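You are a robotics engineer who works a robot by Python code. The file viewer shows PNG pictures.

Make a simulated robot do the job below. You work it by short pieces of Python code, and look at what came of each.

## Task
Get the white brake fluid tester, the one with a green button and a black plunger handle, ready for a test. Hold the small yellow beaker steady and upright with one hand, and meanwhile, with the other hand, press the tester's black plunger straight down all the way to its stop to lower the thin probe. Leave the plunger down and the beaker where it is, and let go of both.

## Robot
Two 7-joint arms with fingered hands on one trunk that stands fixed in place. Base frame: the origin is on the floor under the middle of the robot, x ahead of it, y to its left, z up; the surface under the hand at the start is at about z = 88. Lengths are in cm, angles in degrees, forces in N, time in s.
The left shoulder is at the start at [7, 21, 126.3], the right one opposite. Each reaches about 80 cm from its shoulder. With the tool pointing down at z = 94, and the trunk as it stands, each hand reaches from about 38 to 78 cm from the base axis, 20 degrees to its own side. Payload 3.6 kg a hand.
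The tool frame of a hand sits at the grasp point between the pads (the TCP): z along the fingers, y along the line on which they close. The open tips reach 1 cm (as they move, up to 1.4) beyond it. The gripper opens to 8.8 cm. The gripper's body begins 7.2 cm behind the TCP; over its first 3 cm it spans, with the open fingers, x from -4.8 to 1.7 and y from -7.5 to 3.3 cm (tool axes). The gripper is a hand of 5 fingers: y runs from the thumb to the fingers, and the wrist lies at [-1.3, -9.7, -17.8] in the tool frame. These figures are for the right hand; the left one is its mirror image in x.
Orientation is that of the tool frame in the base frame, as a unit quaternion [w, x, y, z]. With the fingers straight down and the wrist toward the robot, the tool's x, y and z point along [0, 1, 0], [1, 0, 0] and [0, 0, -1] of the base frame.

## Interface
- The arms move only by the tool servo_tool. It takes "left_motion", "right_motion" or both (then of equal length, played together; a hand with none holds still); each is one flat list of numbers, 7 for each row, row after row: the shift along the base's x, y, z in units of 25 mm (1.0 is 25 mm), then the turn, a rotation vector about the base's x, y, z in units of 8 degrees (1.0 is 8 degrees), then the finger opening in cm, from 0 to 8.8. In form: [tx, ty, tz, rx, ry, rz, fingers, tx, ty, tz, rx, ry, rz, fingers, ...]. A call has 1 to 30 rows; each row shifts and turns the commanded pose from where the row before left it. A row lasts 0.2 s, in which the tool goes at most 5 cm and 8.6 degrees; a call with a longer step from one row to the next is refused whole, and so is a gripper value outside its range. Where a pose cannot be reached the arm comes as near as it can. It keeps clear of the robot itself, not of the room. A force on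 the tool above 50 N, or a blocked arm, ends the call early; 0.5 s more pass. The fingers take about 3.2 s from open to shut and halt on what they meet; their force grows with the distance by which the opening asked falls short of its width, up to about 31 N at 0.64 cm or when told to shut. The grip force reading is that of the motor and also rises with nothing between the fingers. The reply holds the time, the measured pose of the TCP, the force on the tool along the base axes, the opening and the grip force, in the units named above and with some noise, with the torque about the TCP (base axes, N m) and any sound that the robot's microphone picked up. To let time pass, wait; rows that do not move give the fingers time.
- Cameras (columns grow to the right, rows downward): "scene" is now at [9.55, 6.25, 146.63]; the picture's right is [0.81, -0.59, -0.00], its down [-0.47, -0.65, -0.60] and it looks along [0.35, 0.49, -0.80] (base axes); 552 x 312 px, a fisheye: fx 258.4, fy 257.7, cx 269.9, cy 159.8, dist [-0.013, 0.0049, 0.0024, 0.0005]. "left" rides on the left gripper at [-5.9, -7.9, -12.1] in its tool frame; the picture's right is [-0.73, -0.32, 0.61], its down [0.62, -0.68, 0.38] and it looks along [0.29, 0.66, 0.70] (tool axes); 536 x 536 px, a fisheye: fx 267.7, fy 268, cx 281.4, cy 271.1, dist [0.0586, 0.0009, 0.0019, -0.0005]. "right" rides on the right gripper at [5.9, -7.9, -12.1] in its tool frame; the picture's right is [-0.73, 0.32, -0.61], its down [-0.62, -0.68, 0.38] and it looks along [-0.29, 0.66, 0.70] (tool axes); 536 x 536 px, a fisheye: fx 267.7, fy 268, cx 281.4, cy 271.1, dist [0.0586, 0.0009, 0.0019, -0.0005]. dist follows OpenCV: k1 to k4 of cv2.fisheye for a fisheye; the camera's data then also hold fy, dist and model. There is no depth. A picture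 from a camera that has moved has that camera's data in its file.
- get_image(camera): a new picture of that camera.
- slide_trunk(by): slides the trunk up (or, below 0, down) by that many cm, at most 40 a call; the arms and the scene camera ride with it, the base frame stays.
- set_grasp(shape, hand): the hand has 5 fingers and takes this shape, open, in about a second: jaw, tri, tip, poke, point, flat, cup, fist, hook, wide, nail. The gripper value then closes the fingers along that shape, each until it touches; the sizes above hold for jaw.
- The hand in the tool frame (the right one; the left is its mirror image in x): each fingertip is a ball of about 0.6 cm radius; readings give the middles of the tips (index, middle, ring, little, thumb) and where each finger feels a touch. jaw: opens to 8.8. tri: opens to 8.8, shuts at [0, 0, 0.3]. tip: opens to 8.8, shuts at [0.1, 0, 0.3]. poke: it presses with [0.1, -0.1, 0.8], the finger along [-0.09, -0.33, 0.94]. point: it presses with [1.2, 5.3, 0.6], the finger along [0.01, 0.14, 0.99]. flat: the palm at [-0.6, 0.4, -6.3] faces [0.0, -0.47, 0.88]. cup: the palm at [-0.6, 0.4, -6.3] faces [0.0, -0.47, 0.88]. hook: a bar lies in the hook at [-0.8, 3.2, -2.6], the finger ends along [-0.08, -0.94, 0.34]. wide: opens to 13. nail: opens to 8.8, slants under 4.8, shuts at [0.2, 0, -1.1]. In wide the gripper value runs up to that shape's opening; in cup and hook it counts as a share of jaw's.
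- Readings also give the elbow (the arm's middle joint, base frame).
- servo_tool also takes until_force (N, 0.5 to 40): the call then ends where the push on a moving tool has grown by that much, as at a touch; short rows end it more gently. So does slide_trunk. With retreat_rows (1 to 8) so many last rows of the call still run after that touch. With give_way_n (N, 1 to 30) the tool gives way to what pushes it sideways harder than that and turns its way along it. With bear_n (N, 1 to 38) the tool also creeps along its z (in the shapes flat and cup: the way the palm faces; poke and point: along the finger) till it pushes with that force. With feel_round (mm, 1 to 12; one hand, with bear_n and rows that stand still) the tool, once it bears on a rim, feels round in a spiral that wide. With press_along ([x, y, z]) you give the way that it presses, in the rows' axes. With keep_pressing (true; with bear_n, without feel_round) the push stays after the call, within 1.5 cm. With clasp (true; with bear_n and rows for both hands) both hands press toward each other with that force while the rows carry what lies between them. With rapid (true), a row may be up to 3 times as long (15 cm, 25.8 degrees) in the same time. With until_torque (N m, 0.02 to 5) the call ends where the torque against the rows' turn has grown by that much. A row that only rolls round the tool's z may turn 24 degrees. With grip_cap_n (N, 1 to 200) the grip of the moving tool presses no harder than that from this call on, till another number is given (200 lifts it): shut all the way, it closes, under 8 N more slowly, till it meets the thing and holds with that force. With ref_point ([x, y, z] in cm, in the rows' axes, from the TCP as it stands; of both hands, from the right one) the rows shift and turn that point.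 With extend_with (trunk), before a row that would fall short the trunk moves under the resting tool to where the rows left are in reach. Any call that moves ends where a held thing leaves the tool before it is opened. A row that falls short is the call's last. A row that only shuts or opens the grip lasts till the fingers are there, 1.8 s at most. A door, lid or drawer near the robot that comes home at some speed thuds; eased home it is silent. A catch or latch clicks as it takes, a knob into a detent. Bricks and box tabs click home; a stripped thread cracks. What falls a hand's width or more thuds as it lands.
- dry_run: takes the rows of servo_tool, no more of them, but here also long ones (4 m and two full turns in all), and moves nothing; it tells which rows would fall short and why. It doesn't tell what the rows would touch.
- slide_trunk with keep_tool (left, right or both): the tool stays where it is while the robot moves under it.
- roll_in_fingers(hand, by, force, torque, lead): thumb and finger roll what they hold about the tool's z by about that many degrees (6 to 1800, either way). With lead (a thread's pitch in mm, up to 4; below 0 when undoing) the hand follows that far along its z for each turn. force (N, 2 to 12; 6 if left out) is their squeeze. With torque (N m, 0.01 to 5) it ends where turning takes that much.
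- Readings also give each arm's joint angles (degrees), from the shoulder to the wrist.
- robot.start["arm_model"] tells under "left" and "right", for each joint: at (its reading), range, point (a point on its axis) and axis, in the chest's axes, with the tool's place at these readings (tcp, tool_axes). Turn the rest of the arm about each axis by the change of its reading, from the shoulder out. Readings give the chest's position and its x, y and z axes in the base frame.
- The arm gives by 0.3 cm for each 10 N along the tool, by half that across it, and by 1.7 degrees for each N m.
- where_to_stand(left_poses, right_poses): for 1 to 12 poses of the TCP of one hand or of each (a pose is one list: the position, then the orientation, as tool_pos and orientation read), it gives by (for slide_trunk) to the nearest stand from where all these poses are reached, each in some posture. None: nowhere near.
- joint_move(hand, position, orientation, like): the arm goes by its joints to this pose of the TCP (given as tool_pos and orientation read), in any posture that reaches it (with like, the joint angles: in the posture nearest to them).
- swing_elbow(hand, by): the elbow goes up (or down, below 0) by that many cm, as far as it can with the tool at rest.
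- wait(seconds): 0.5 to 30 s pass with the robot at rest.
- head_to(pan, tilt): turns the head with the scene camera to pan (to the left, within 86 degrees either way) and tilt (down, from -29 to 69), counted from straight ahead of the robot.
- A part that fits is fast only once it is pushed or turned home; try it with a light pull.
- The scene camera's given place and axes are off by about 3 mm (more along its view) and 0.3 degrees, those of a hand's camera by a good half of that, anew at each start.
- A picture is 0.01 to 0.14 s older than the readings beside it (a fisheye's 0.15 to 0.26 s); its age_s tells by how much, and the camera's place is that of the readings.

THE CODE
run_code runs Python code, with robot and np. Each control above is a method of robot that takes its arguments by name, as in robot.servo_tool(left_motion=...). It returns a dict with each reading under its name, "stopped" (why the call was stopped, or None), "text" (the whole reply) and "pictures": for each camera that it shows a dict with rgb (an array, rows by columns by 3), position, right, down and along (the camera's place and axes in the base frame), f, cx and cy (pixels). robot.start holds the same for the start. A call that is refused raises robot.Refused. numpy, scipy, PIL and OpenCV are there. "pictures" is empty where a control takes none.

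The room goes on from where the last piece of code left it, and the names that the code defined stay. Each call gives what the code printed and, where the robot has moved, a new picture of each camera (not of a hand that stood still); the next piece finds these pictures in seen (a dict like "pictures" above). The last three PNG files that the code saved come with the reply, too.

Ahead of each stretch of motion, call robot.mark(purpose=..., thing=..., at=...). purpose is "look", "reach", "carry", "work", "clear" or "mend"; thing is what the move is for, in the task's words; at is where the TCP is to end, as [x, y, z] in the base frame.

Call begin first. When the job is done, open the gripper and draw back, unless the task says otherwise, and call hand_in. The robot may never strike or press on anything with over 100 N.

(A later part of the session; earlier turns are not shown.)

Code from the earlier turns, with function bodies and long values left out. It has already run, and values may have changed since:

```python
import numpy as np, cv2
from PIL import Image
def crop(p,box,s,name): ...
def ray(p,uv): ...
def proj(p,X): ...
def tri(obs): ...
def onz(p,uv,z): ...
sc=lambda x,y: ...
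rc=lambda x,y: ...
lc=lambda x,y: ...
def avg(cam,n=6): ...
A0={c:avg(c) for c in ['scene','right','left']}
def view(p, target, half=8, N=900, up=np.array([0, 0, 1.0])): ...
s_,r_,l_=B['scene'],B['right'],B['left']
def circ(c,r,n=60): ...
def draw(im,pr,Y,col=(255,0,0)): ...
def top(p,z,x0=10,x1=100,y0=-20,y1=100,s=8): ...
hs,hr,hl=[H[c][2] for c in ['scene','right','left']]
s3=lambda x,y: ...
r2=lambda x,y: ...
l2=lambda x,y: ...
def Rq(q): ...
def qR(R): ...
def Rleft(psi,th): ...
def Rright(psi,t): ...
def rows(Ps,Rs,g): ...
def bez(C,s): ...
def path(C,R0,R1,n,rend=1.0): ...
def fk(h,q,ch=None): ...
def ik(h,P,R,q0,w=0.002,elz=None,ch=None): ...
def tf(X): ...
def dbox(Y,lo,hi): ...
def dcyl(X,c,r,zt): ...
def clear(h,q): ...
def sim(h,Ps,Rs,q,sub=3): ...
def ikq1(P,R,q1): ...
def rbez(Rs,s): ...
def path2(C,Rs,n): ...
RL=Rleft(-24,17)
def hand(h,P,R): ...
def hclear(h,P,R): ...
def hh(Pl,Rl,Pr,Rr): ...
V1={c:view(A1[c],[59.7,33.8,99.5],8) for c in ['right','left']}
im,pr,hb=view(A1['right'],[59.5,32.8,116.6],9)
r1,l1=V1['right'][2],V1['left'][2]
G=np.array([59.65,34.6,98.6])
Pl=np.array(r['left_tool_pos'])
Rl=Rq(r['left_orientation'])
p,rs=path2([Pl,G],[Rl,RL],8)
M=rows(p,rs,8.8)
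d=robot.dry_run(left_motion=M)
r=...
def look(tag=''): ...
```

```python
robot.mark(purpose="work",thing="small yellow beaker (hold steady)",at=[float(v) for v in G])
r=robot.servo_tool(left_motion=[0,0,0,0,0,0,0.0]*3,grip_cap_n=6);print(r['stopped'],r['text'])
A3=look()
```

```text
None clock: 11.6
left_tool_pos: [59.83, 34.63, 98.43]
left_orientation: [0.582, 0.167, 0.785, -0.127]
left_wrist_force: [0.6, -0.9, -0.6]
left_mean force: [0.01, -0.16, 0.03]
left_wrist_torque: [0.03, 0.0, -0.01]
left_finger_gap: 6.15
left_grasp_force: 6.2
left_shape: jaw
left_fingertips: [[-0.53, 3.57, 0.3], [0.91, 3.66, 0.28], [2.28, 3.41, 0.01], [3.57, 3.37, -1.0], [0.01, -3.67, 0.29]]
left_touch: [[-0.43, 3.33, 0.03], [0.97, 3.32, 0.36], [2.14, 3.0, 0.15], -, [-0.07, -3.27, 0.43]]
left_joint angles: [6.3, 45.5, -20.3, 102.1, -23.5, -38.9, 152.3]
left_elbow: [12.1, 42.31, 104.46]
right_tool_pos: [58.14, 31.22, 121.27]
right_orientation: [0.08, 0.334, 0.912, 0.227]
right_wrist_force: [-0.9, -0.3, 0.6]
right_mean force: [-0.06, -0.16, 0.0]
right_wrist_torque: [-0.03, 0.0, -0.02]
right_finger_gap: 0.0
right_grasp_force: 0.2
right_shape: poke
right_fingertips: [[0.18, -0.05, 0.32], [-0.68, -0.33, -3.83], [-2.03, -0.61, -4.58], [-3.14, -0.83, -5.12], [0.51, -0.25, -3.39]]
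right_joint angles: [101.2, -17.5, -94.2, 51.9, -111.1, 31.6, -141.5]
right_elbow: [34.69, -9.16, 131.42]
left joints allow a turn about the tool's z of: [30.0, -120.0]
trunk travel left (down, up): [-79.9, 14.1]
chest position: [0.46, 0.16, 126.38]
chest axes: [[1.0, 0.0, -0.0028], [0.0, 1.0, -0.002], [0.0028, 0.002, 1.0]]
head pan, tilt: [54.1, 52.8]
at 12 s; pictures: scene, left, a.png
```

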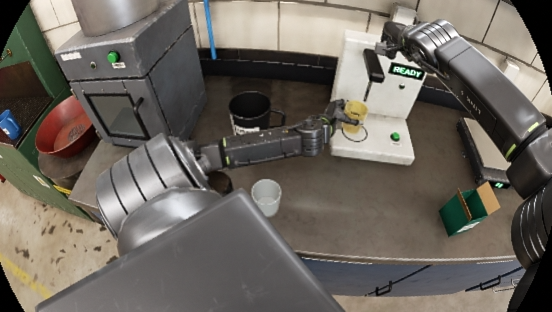

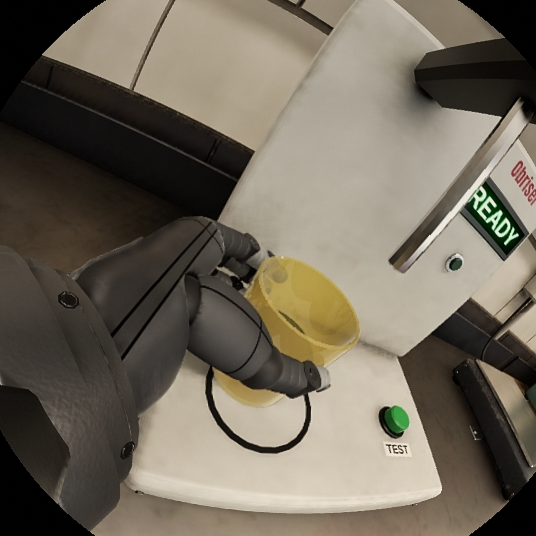

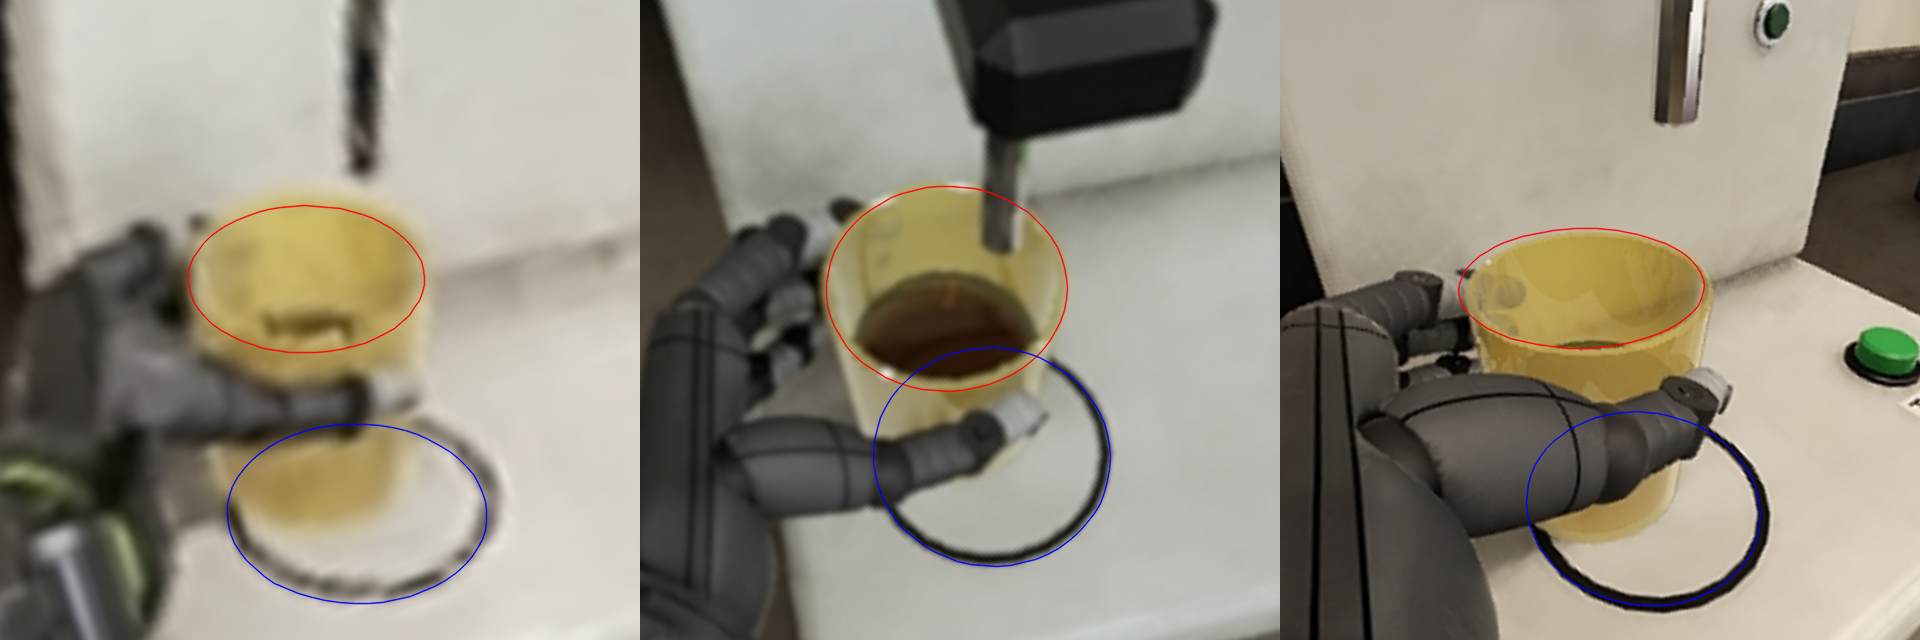

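```python
Pr=np.array(r['right_tool_pos']);Rr=Rq(r['right_orientation'])
xy=np.array([58.35,31.5])
p=[Pr]+[np.r_[Pr[:2]+(xy-Pr[:2])*min(1,i/5),Pr[2]-0.49*i] for i in range(1,17)]
robot.mark(purpose="work",thing="black plunger",at=[58.35,31.5,108.0])
r=robot.servo_tool(right_motion=rows(p,[Rr]*len(p),0.0),until_force=22);print(r['stopped'],r['text'])
A4=look()
```

```text
None clock: 15.3
left_tool_pos: [59.81, 34.63, 98.43]
left_orientation: [0.582, 0.167, 0.785, -0.127]
left_wrist_force: [0.9, 0.2, 0.2]
left_wrist_torque: [-0.01, 0.01, -0.03]
left_finger_gap: 6.11
left_grasp_force: 6.0
left_shape: jaw
left_fingertips: [[-0.53, 3.57, 0.3], [0.91, 3.66, 0.28], [2.28, 3.41, 0.01], [3.57, 3.37, -1.0], [0.01, -3.67, 0.29]]
left_touch: [[-0.6, 3.3, 0.0], [0.95, 3.37, 0.26], [2.21, 3.01, 0.23], -, [-0.07, -3.25, 0.41]]
left_joint angles: [6.4, 45.8, -20.4, 102.5, -23.0, -39.3, 152.0]
left_elbow: [12.35, 42.02, 104.31]
right_tool_pos: [58.19, 31.63, 113.31]
right_orientation: [0.08, 0.332, 0.912, 0.226]
right_wrist_force: [-0.1, -1.2, 2.5]
right_wrist_torque: [0.01, 0.03, 0.03]
right_finger_gap: 0.0
right_grasp_force: 0.0
right_shape: poke
right_fingertips: [[0.19, 0.06, 0.33], [-0.68, -0.33, -3.83], [-2.03, -0.61, -4.58], [-3.14, -0.83, -5.12], [0.51, -0.25, -3.39]]
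right_touch: [[0.19, -0.06, 0.68], -, -, -, -]
right_joint angles: [90.7, -18.3, -94.5, 51.6, -125.6, 28.7, -135.8]
right_elbow: [35.3, -8.81, 126.13]
right joints allow a turn about the tool's z of: [20.0, 0.0]
trunk travel left (down, up): [-79.9, 14.1]
chest position: [0.38, 0.25, 126.02]
chest axes: [[1.0, 0.0, -0.0026], [0.0, 1.0, -0.0018], [0.0026, 0.0018, 1.0]]
head pan, tilt: [54.1, 52.8]
at 15 s; pictures: scene, right, a.png
```

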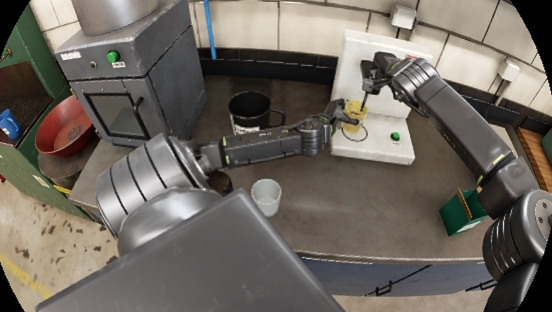

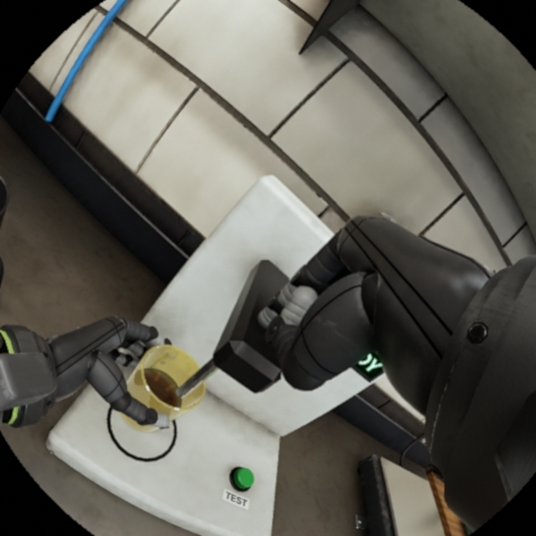

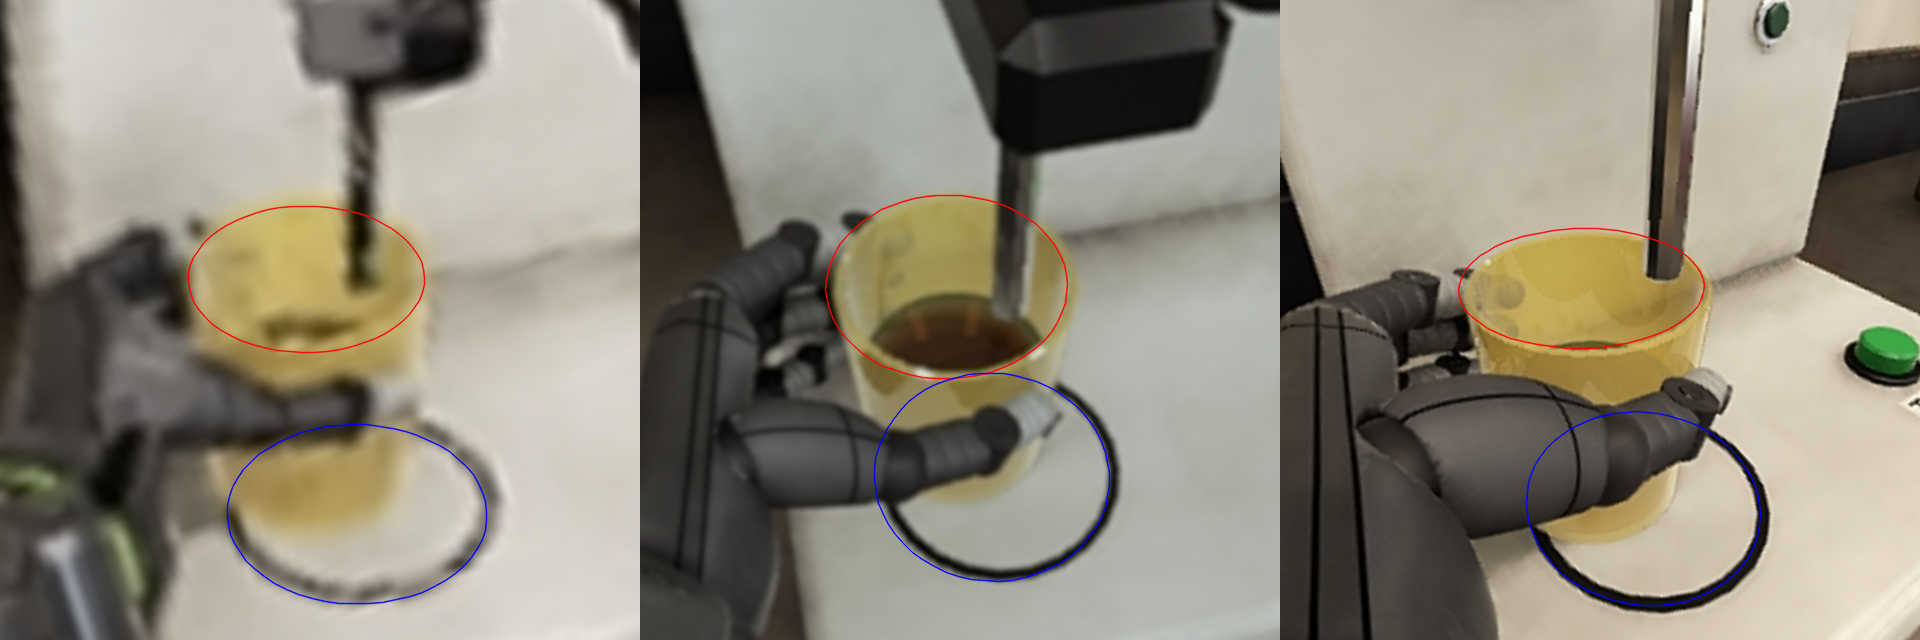

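```python
M=[0,0,-0.16,0,0,0,0.0]*20
d=robot.dry_run(right_motion=M);print(d['text'])
if 'every row' in d['text']:
    r=robot.servo_tool(right_motion=M,until_force=7);print(r['stopped'],r['text'])
    A5=look()
```

```text
every row is in reach
right fingertips at the last pose, as now bent (base frame): [[58.3, 31.8, 105.0], [57.5, 29.4, 108.5], [58.2, 28.1, 109.0], [58.7, 27.2, 109.5], [56.7, 30.4, 108.1]]
stopped in row 20 (right hand): the force on the tool changed by as much as was asked; the commanded pose now lies on the row's line, as far along as the tool got clock: 19.7
left_tool_pos: [59.82, 34.64, 98.43]
left_orientation: [0.582, 0.167, 0.785, -0.127]
left_wrist_force: [0.6, -0.4, -0.4]
left_wrist_torque: [0.02, -0.02, 0.02]
left_finger_gap: 6.11
left_grasp_force: 6.1
left_shape: jaw
left_fingertips: [[-0.53, 3.57, 0.3], [0.91, 3.66, 0.28], [2.28, 3.41, 0.01], [3.57, 3.37, -1.0], [0.01, -3.67, 0.29]]
left_touch: [[-0.41, 3.28, 0.06], [0.89, 3.3, 0.26], [2.15, 3.0, 0.21], -, [-0.05, -3.2, 0.41]]
left_joint angles: [6.3, 45.4, -20.3, 102.0, -23.5, -38.9, 152.2]
left_elbow: [12.39, 41.76, 104.44]
right_tool_pos: [58.31, 31.45, 106.62]
right_orientation: [0.08, 0.332, 0.912, 0.226]
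right_wrist_force: [-0.3, 0.9, 3.6]
right_wrist_torque: [0.0, -0.03, -0.01]
right_finger_gap: 0.0
right_grasp_force: 0.0
right_shape: poke
right_fingertips: [[0.18, -0.19, 0.2], [-0.68, -0.33, -3.83], [-2.03, -0.61, -4.58], [-3.14, -0.83, -5.12], [0.51, -0.25, -3.39]]
right_touch: [[0.16, -0.17, 0.59], -, -, -, -]
right_joint angles: [80.1, -19.2, -92.8, 48.0, -137.0, 25.5, -135.2]
right_elbow: [34.77, -8.26, 121.41]
right joints allow a turn about the tool's z of: [20.0, 0.0]
trunk travel left (down, up): [-79.9, 14.1]
chest position: [0.28, 0.29, 126.3]
chest axes: [[1.0, 0.0, -0.0024], [0.0, 1.0, -0.002], [0.0024, 0.002, 1.0]]
head pan, tilt: [54.1, 52.8]
stopped in row 20 (right hand): the force on the tool changed by as much as was asked; the commanded pose now lies on the row's line, as far along as the tool got
at 20 s; pictures: scene, right, a.png
```

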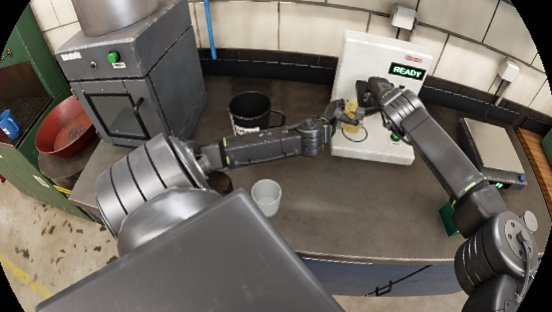

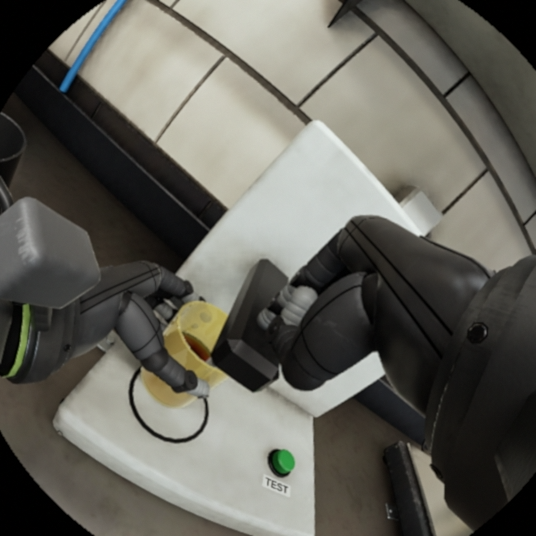

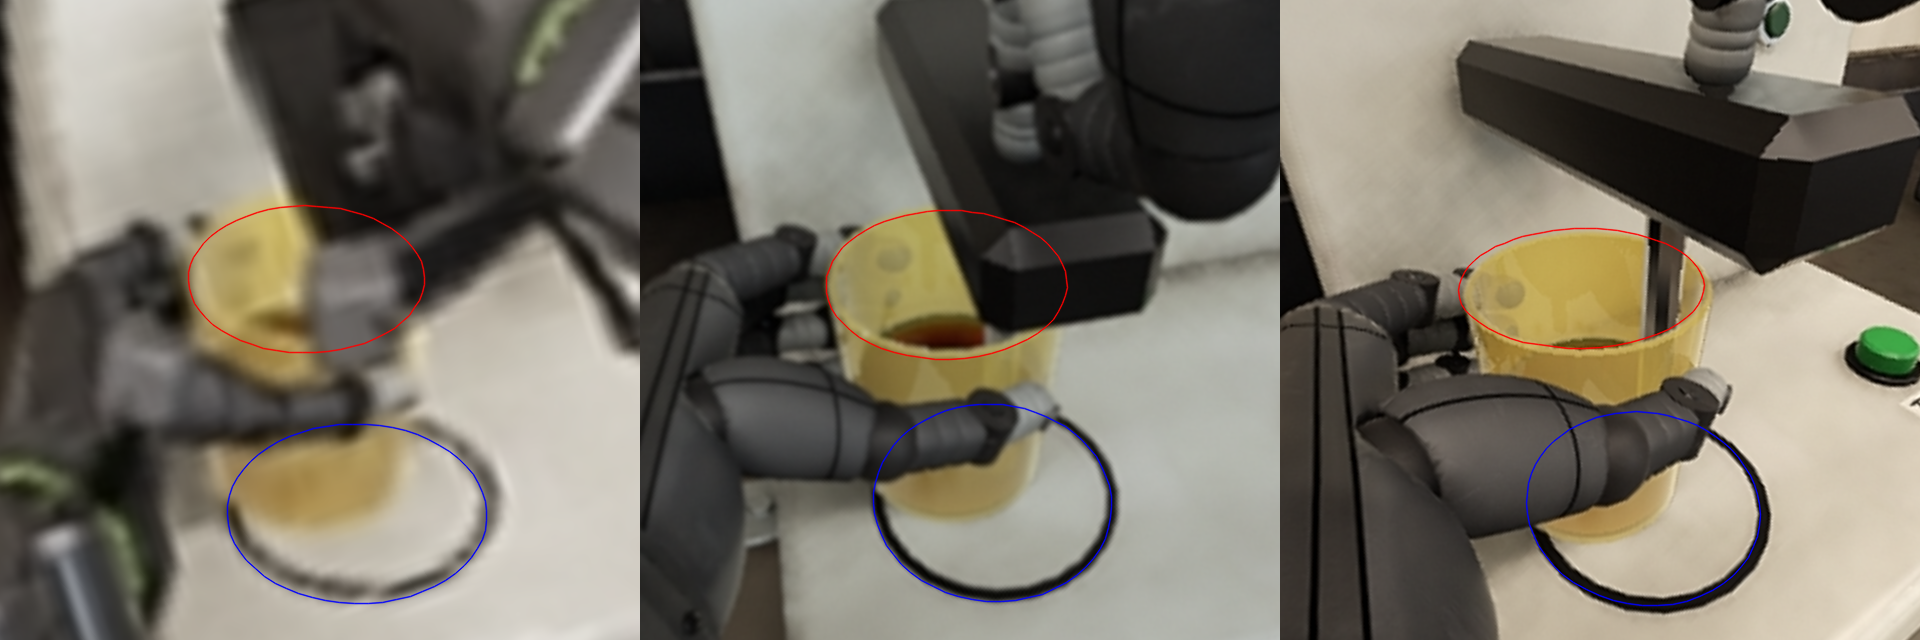

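```python
ims=[]
for A in (A4,A5):
    im,pr,bk=view(A['left'],[59.7,34.3,96.5],5.5,800);ims.append(im)
    draw(im,pr,circ([59.15,32.7,94.5],.44),(255,0,0))
Image.fromarray(np.hstack(ims)).save('a.png')
D=np.abs(A4['left']['rgb']-A5['left']['rgb']).sum(2)
Image.fromarray(np.clip(D*3,0,255).astype(np.uint8)[200:480,170:450]).resize((840,840)).save('b.png')
im,pr,bk=view(A5['right'],[59.7,34.3,96.5],5.5,800);Image.fromarray(np.clip((im.astype(float)-70)*2,0,255).astype(np.uint8)).save('c.png')
b=lambda A,c:view(A[c],[59.7,34.3,99.5],9,640)[2]
t3=tri([b(A3,'right')(1001-640,240),b(A3,'left')(1676-1280,121)])[0];t4=tri([b(A4,'right')(1011-640,308),b(A4,'left')(1664-1280,273)])[0]
print(t3,t4,'tip now',t4[2]-6.69)
print('ring',tri([b(A4,'right')(999-640,474),b(A4,'left')(1645-1280,503)]))
```

```text
[ 59.27  32.72 105.08] [ 59.52  32.6  101.29] tip now 94.59533624377202
ring (array([59.66, 32.69, 92.11]), [array([-0.2,  0.5]), array([ 0.1, -0.7])])
at 20 s; pictures: a.png, b.png, c.png
```

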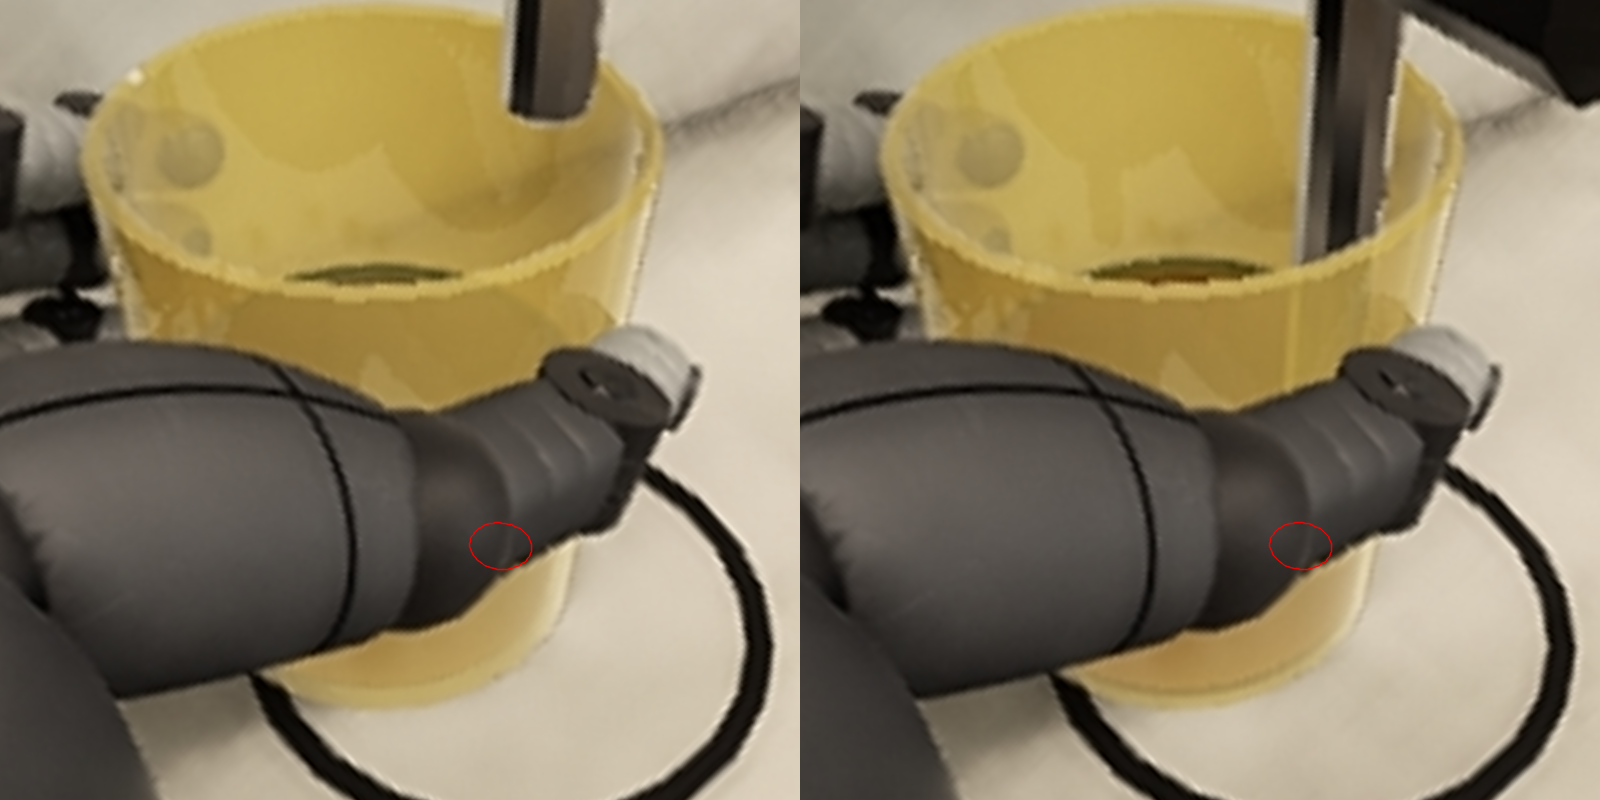

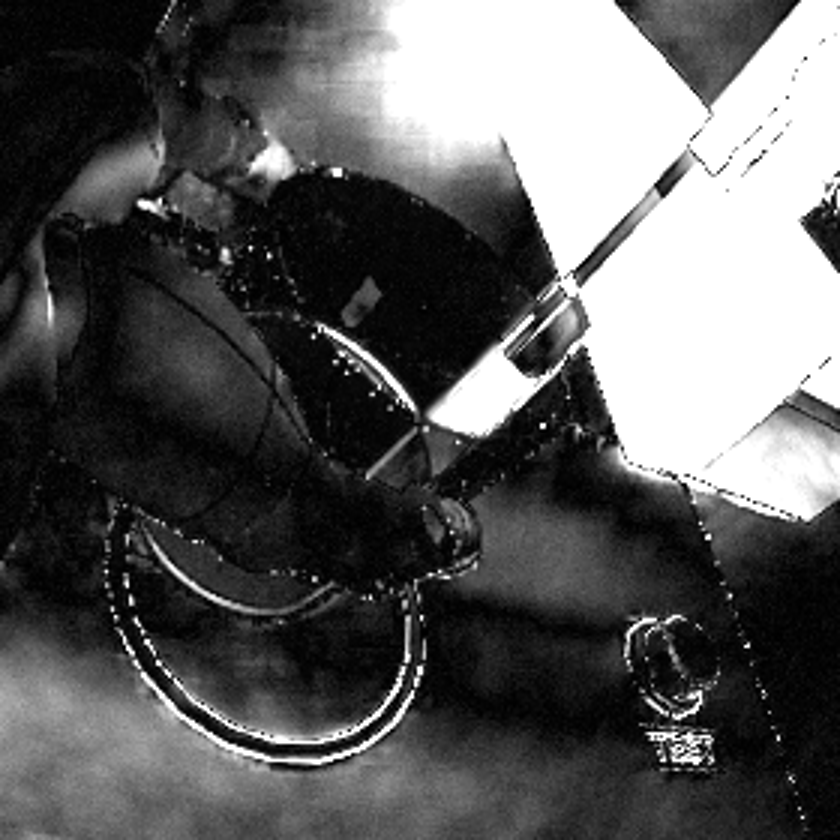

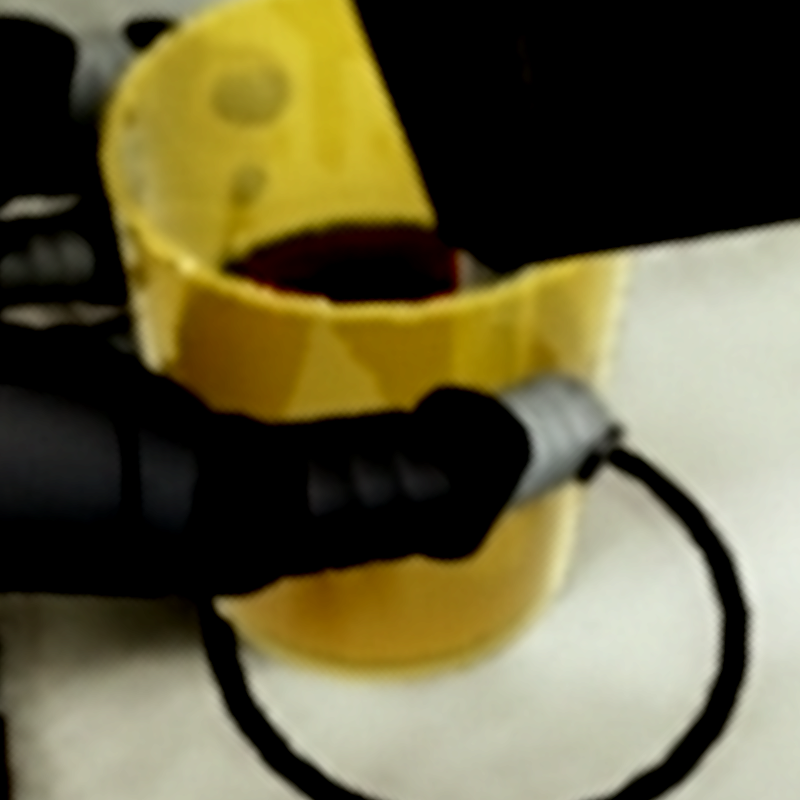

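```python
robot.mark(purpose="work",thing="black plunger",at=[58.3,31.45,106.4])
r=robot.servo_tool(right_motion=[0,0,-0.08,0,0,0,0.0]*2+[0,0,0,0,0,0,0.0]*2)
print(r['stopped'],{k:v for k,v in r.items() if any(s in k for s in ['pos','force','touch','tips','sound'])})
A6={c:avg(c,3) for c in ['left']}
ims=[view(A['left'],[58.5,32,103.5],5,700)[0] for A in (A5,A6)]
Image.fromarray(np.hstack(ims+[np.clip(np.abs(ims[0].astype(int)-ims[1])*3,0,255).astype(np.uint8)])).save('a.png')
```

```text
None {'left_tool_pos': [59.79, 34.62, 98.38], 'left_wrist_force': [0.3, 0.2, -0.2], 'left_mean force': [0.26, 0.07, -0.09], 'left_grasp_force': 6.1, 'left_fingertips': [[-0.53, 3.57, 0.3], [0.91, 3.66, 0.28], [2.28, 3.41, 0.01], [3.57, 3.37, -1.0], [0.01, -3.67, 0.29]], 'left_touch': [[-0.5, 3.3, 0.04], [0.85, 3.3, 0.24], [2.14, 3.04, 0.29], None, [-0.15, -3.16, 0.38]], 'right_tool_pos': [58.17, 31.36, 106.65], 'right_wrist_force': [-2.4, -2.4, 8.4], 'right_mean force': [-0.46, -1.78, 9.58], 'right_grasp_force': 0.1, 'right_fingertips': [[0.11, 0.07, 0.25], [-0.68, -0.33, -3.83], [-2.03, -0.61, -4.58], [-3.14, -0.83, -5.12], [0.51, -0.25, -3.39]], 'right_touch': [[0.41, 0.33, 1.0], None, None, None, None], 'chest position': [0.14, 0.06, 126.36]}
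at 21 s; pictures: scene
```

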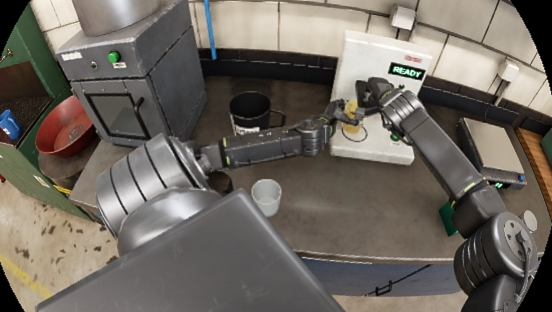

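```python
Pr=np.array(r['right_tool_pos']);Rr=Rq(r['right_orientation'])
end=np.array([49,16,121.])
p,rs=path2([Pr,Pr+[0,0,7],Pr+[-2,-3,13],end],[Rr,Rright(42,28)],11)
M=rows(p,rs,0.0)
d=robot.dry_run(right_motion=M);print(d['text'])
if 'every row' in d['text']:
    robot.mark(purpose="clear",thing="black plunger",at=[float(v) for v in end])
    r=robot.servo_tool(right_motion=M);print(r['stopped'],r['text'])
    A7={c:avg(c,3) for c in ['left']}
    ims=[view(A['left'],[58.5,32,103.5],5,600)[0] for A in (A5,A6,A7)]
    Image.fromarray(np.hstack(ims)).save('d.png')
```

```text
every row is in reach
right fingertips at the last pose, as now bent (base frame): [[49.1, 16.4, 120.3], [48.0, 14.2, 123.9], [48.5, 12.8, 124.4], [48.9, 11.8, 124.8], [47.4, 15.3, 123.4]]
None clock: 23.4
left_tool_pos: [59.86, 34.73, 98.33]
left_orientation: [0.582, 0.167, 0.785, -0.127]
left_wrist_force: [0.5, -1.2, 0.3]
left_wrist_torque: [0.01, 0.02, -0.02]
left_finger_gap: 6.09
left_grasp_force: 5.9
left_shape: jaw
left_fingertips: [[-0.53, 3.57, 0.3], [0.91, 3.66, 0.28], [2.28, 3.41, 0.01], [3.57, 3.37, -1.0], [0.01, -3.67, 0.29]]
left_touch: [[-0.53, 3.33, 0.04], [0.85, 3.16, 0.2], [2.21, 2.92, 0.15], -, [-0.14, -3.22, 0.45]]
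left_joint angles: [6.2, 45.5, -20.3, 102.0, -23.4, -38.7, 152.3]
left_elbow: [12.14, 42.16, 104.66]
right_tool_pos: [48.89, 16.13, 120.57]
right_orientation: [0.1, 0.394, 0.887, 0.219]
right_wrist_force: [0.1, 0.0, 0.2]
right_wrist_torque: [-0.01, 0.01, -0.01]
right_finger_gap: 0.0
right_grasp_force: 0.1
right_shape: poke
right_fingertips: [[0.27, -0.05, 0.23], [-0.68, -0.33, -3.83], [-2.03, -0.61, -4.58], [-3.14, -0.83, -5.12], [0.51, -0.25, -3.39]]
right_joint angles: [96.8, 13.6, -86.2, 109.6, -140.7, 59.7, -110.0]
right_elbow: [37.32, -25.54, 130.26]
right joints allow a turn about the tool's z of: [90.0, -40.0]
trunk travel left (down, up): [-79.9, 14.1]
chest position: [0.34, 0.24, 126.19]
chest axes: [[1.0, 0.0, -0.0026], [0.0, 1.0, -0.0013], [0.0026, 0.0013, 1.0]]
head pan, tilt: [54.1, 52.8]
at 23 s; pictures: scene, right, d.png
```

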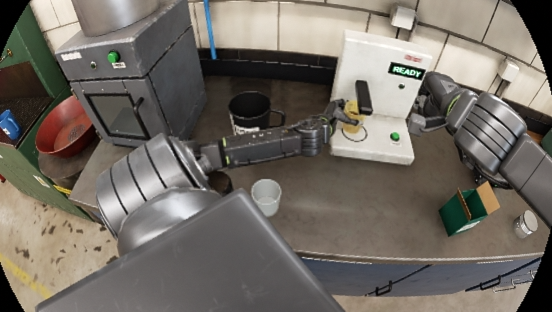

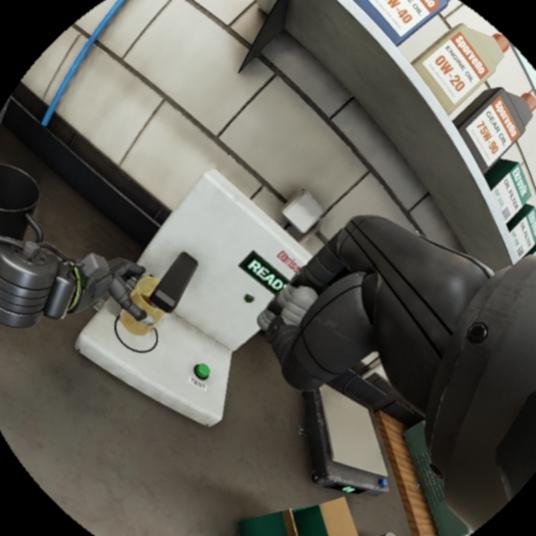

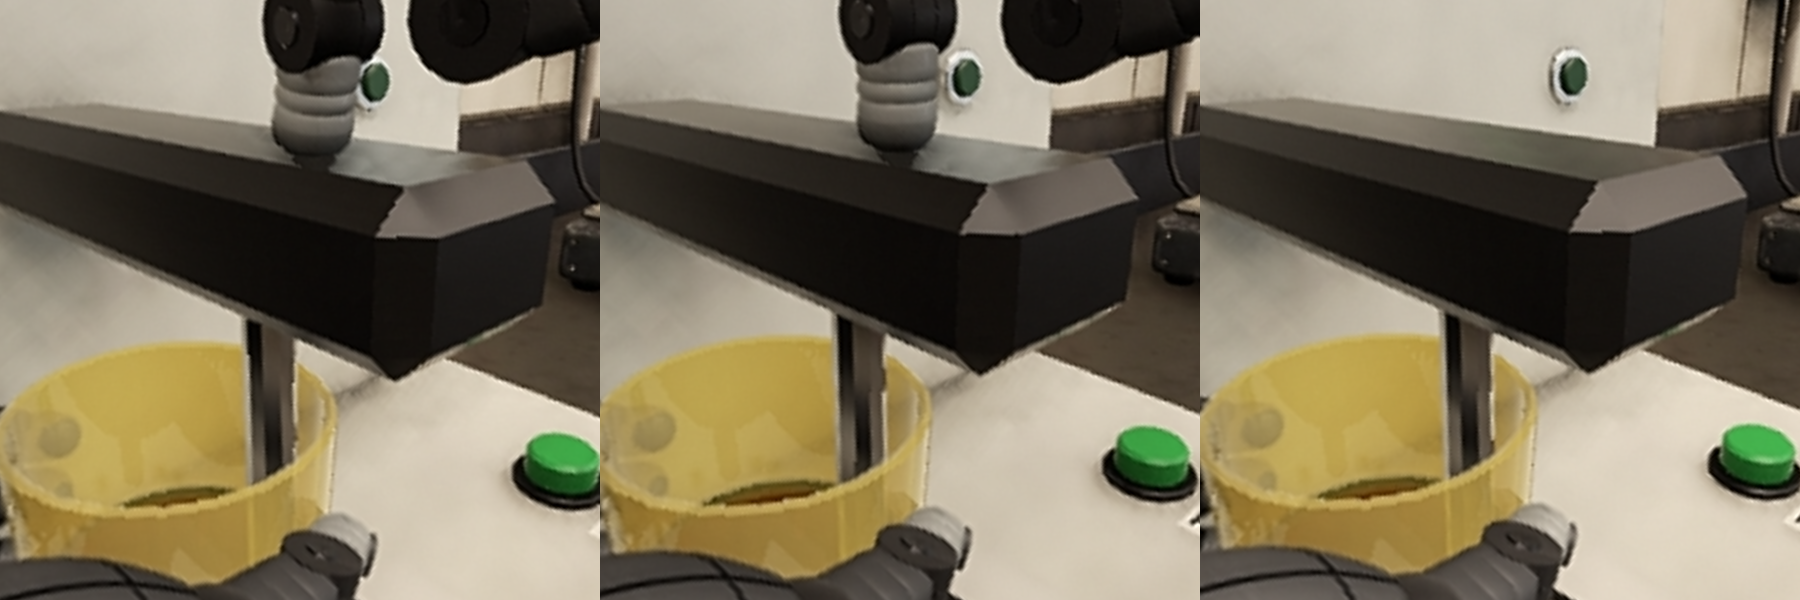

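```python
Pl=np.array(r['left_tool_pos']);Rl=Rq(r['left_orientation']);z=Rl.as_matrix()[:,2]
end=np.array([48.5,37.5,108.])
p,rs=path2([Pl,Pl-6*z,Pl-10*z+[0,0,1.5],end],[Rl,Rl,Rleft(-22,22)],12)
print([hclear('left',a,b)['mug'] for a,b in zip(p,rs)],[hclear('left',a,b)['beaker'] for a,b in zip(p,rs)])
M=rows(p,rs,8.8)
d=robot.dry_run(left_motion=M);print(d['text'])
if 'every row' in d['text']:
    robot.mark(purpose="clear",thing="small yellow beaker",at=[float(v) for v in end])
    r=robot.servo_tool(left_motion=[0,0,0,0,0,0,8.8]);print(r['stopped'],r['left_finger_gap'],r.get('left_touch'))
    if r['left_finger_gap']>8.4:
        r=robot.servo_tool(left_motion=M);print(r['stopped'],r['text'])
        A8=look()
```

```text
[7.0, 6.5, 6.0, 5.5, 4.8, 4.0, 3.1, 2.7, 3.1, 3.9, 4.5, 5.3, 6.0] [0.6, 0.7, 0.9, 1.5, 2.3, 3.2, 4.2, 5.3, 6.4, 7.4, 8.3, 9.1, 9.8]
every row is in reach
left fingertips at the last pose, as now bent (base frame): [[50.3, 40.6, 108.5], [49.9, 40.9, 107.2], [49.0, 40.9, 106.0], [47.7, 41.3, 105.2], [47.4, 33.9, 108.0]]
None 8.59 None
None clock: 27.7
left_tool_pos: [48.84, 37.58, 107.95]
left_orientation: [0.55, 0.16, 0.813, -0.106]
left_wrist_force: [-0.2, 0.4, 1.0]
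left_wrist_torque: [0.02, 0.0, 0.01]
left_finger_gap: 8.59
left_grasp_force: 0.1
left_shape: jaw
left_fingertips: [[-0.46, 4.89, 0.21], [0.89, 5.02, 0.31], [2.4, 4.98, 0.06], [3.59, 4.77, -1.55], [-0.03, -4.96, 0.13]]
left_joint angles: [-26.7, 61.2, 11.6, 133.4, -4.9, -53.6, 146.0]
left_elbow: [3.27, 48.21, 112.24]
right_tool_pos: [48.9, 16.12, 120.66]
right_orientation: [0.1, 0.394, 0.887, 0.218]
right_wrist_force: [-0.3, 0.3, -0.3]
right_wrist_torque: [0.0, 0.0, 0.01]
right_finger_gap: 0.0
right_grasp_force: 0.1
right_shape: poke
right_fingertips: [[0.27, -0.05, 0.23], [-0.68, -0.33, -3.83], [-2.03, -0.61, -4.58], [-3.14, -0.83, -5.12], [0.51, -0.25, -3.39]]
right_joint angles: [96.8, 13.8, -86.2, 109.6, -140.5, 59.5, -110.2]
right_elbow: [37.27, -25.51, 130.26]
left joints allow a turn about the tool's z of: [330.0, -70.0]
trunk travel left (down, up): [-79.9, 14.1]
chest position: [0.34, 0.13, 126.32]
chest axes: [[1.0, 0.0, -0.0021], [0.0, 1.0, -0.0014], [0.0021, 0.0014, 1.0]]
head pan, tilt: [54.1, 52.8]
at 28 s; pictures: scene, left, a.png
```

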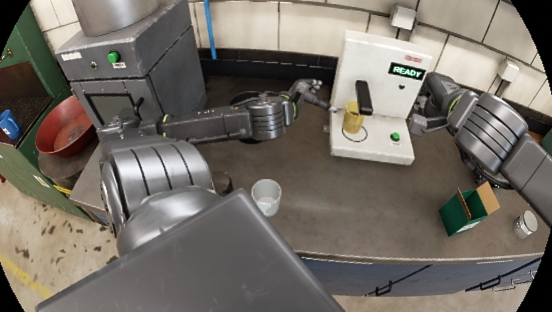

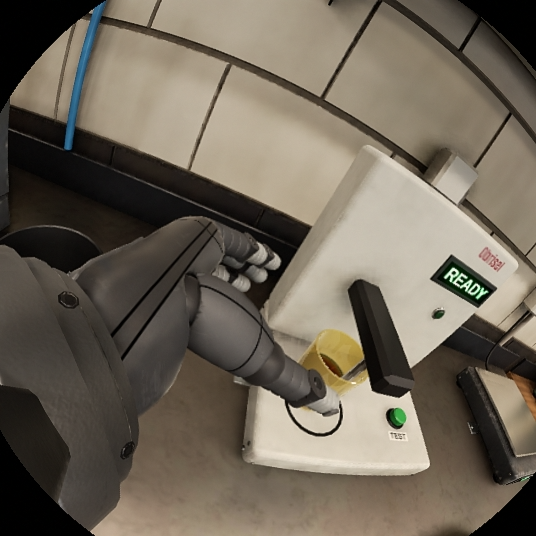

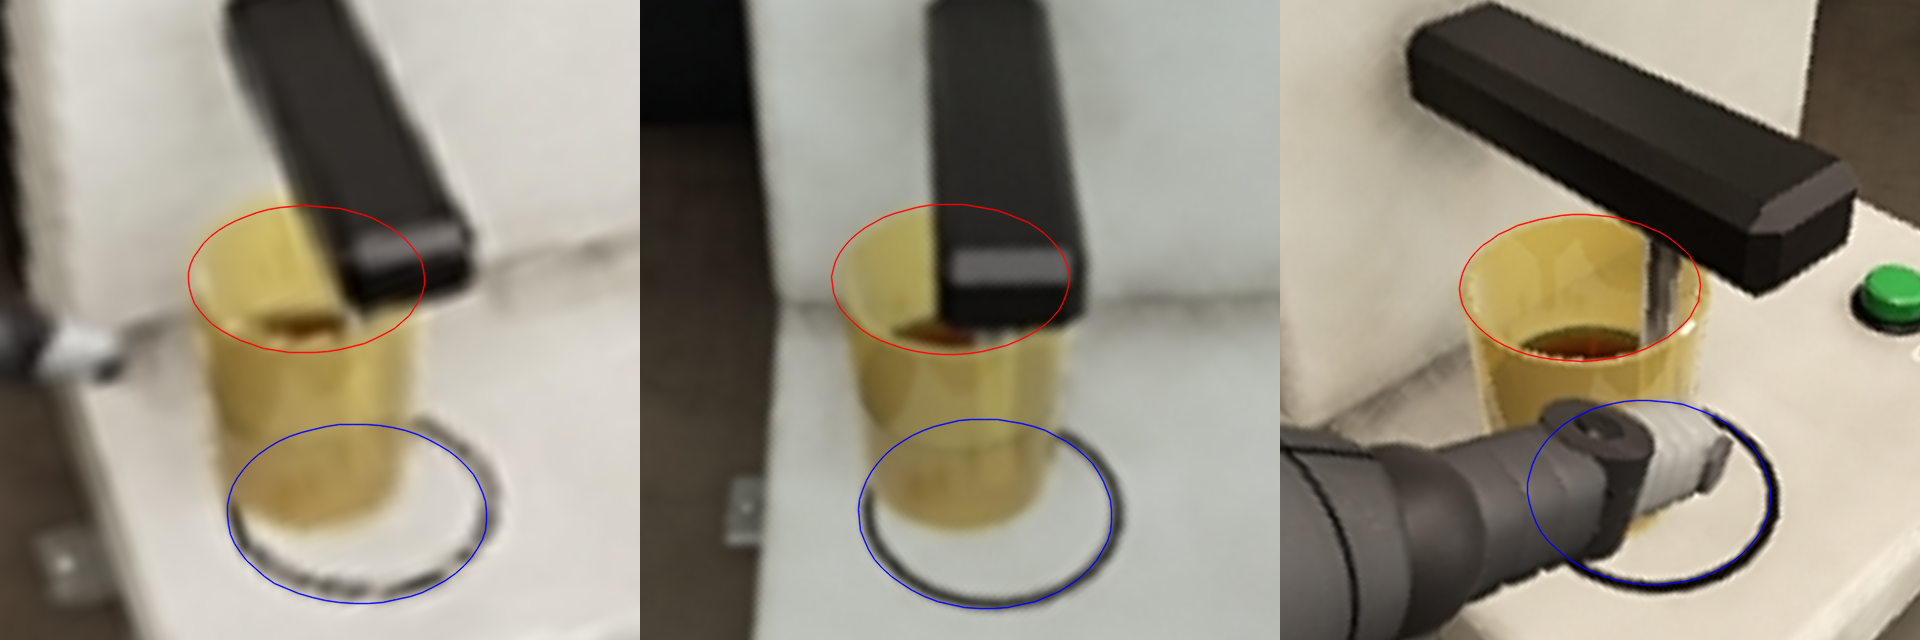

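```python
print(tri([b(A8,'scene')(408,228),b(A8,'right')(1011-640,250),b(A8,'left')(1803-1280,182)]))
Image.fromarray(np.clip(np.vstack([A0['scene']['rgb'],A8['scene']['rgb']]),0,255).astype(np.uint8)).resize((1104,1248),Image.BICUBIC).save('e.png')
Image.fromarray(np.clip(A8['right']['rgb'],0,255).astype(np.uint8)).save('f.png')
```

```text
(array([ 56.56,  29.88, 106.23]), [array([0.1, 0.9]), array([-0.2, -0.7]), array([ 0.8, -2. ])])
at 28 s; pictures: e.png, f.png
```

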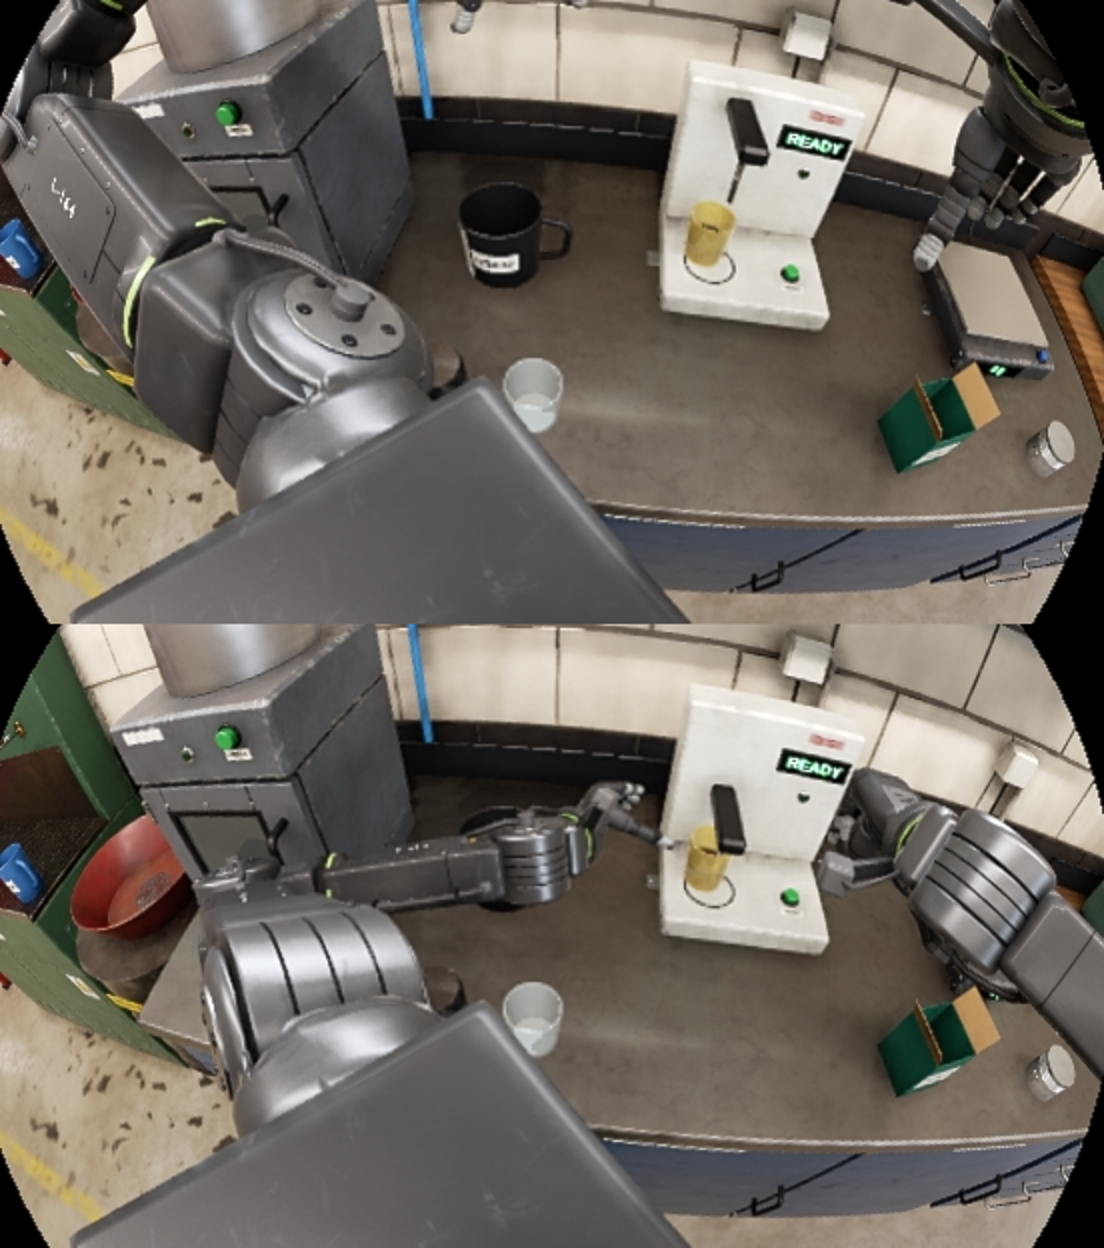

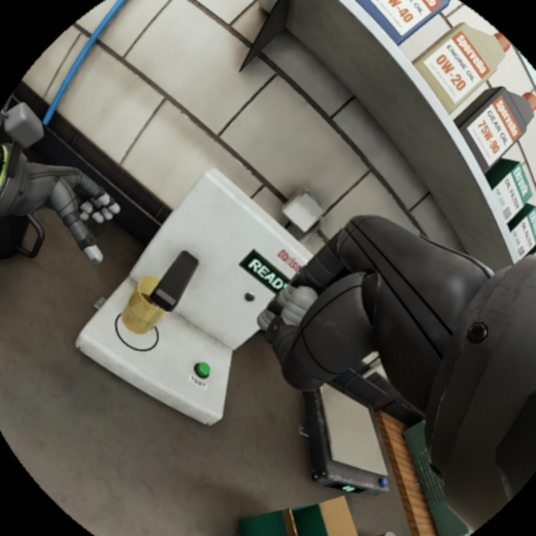

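Request:
hand_in()

```text
Handed in.
```

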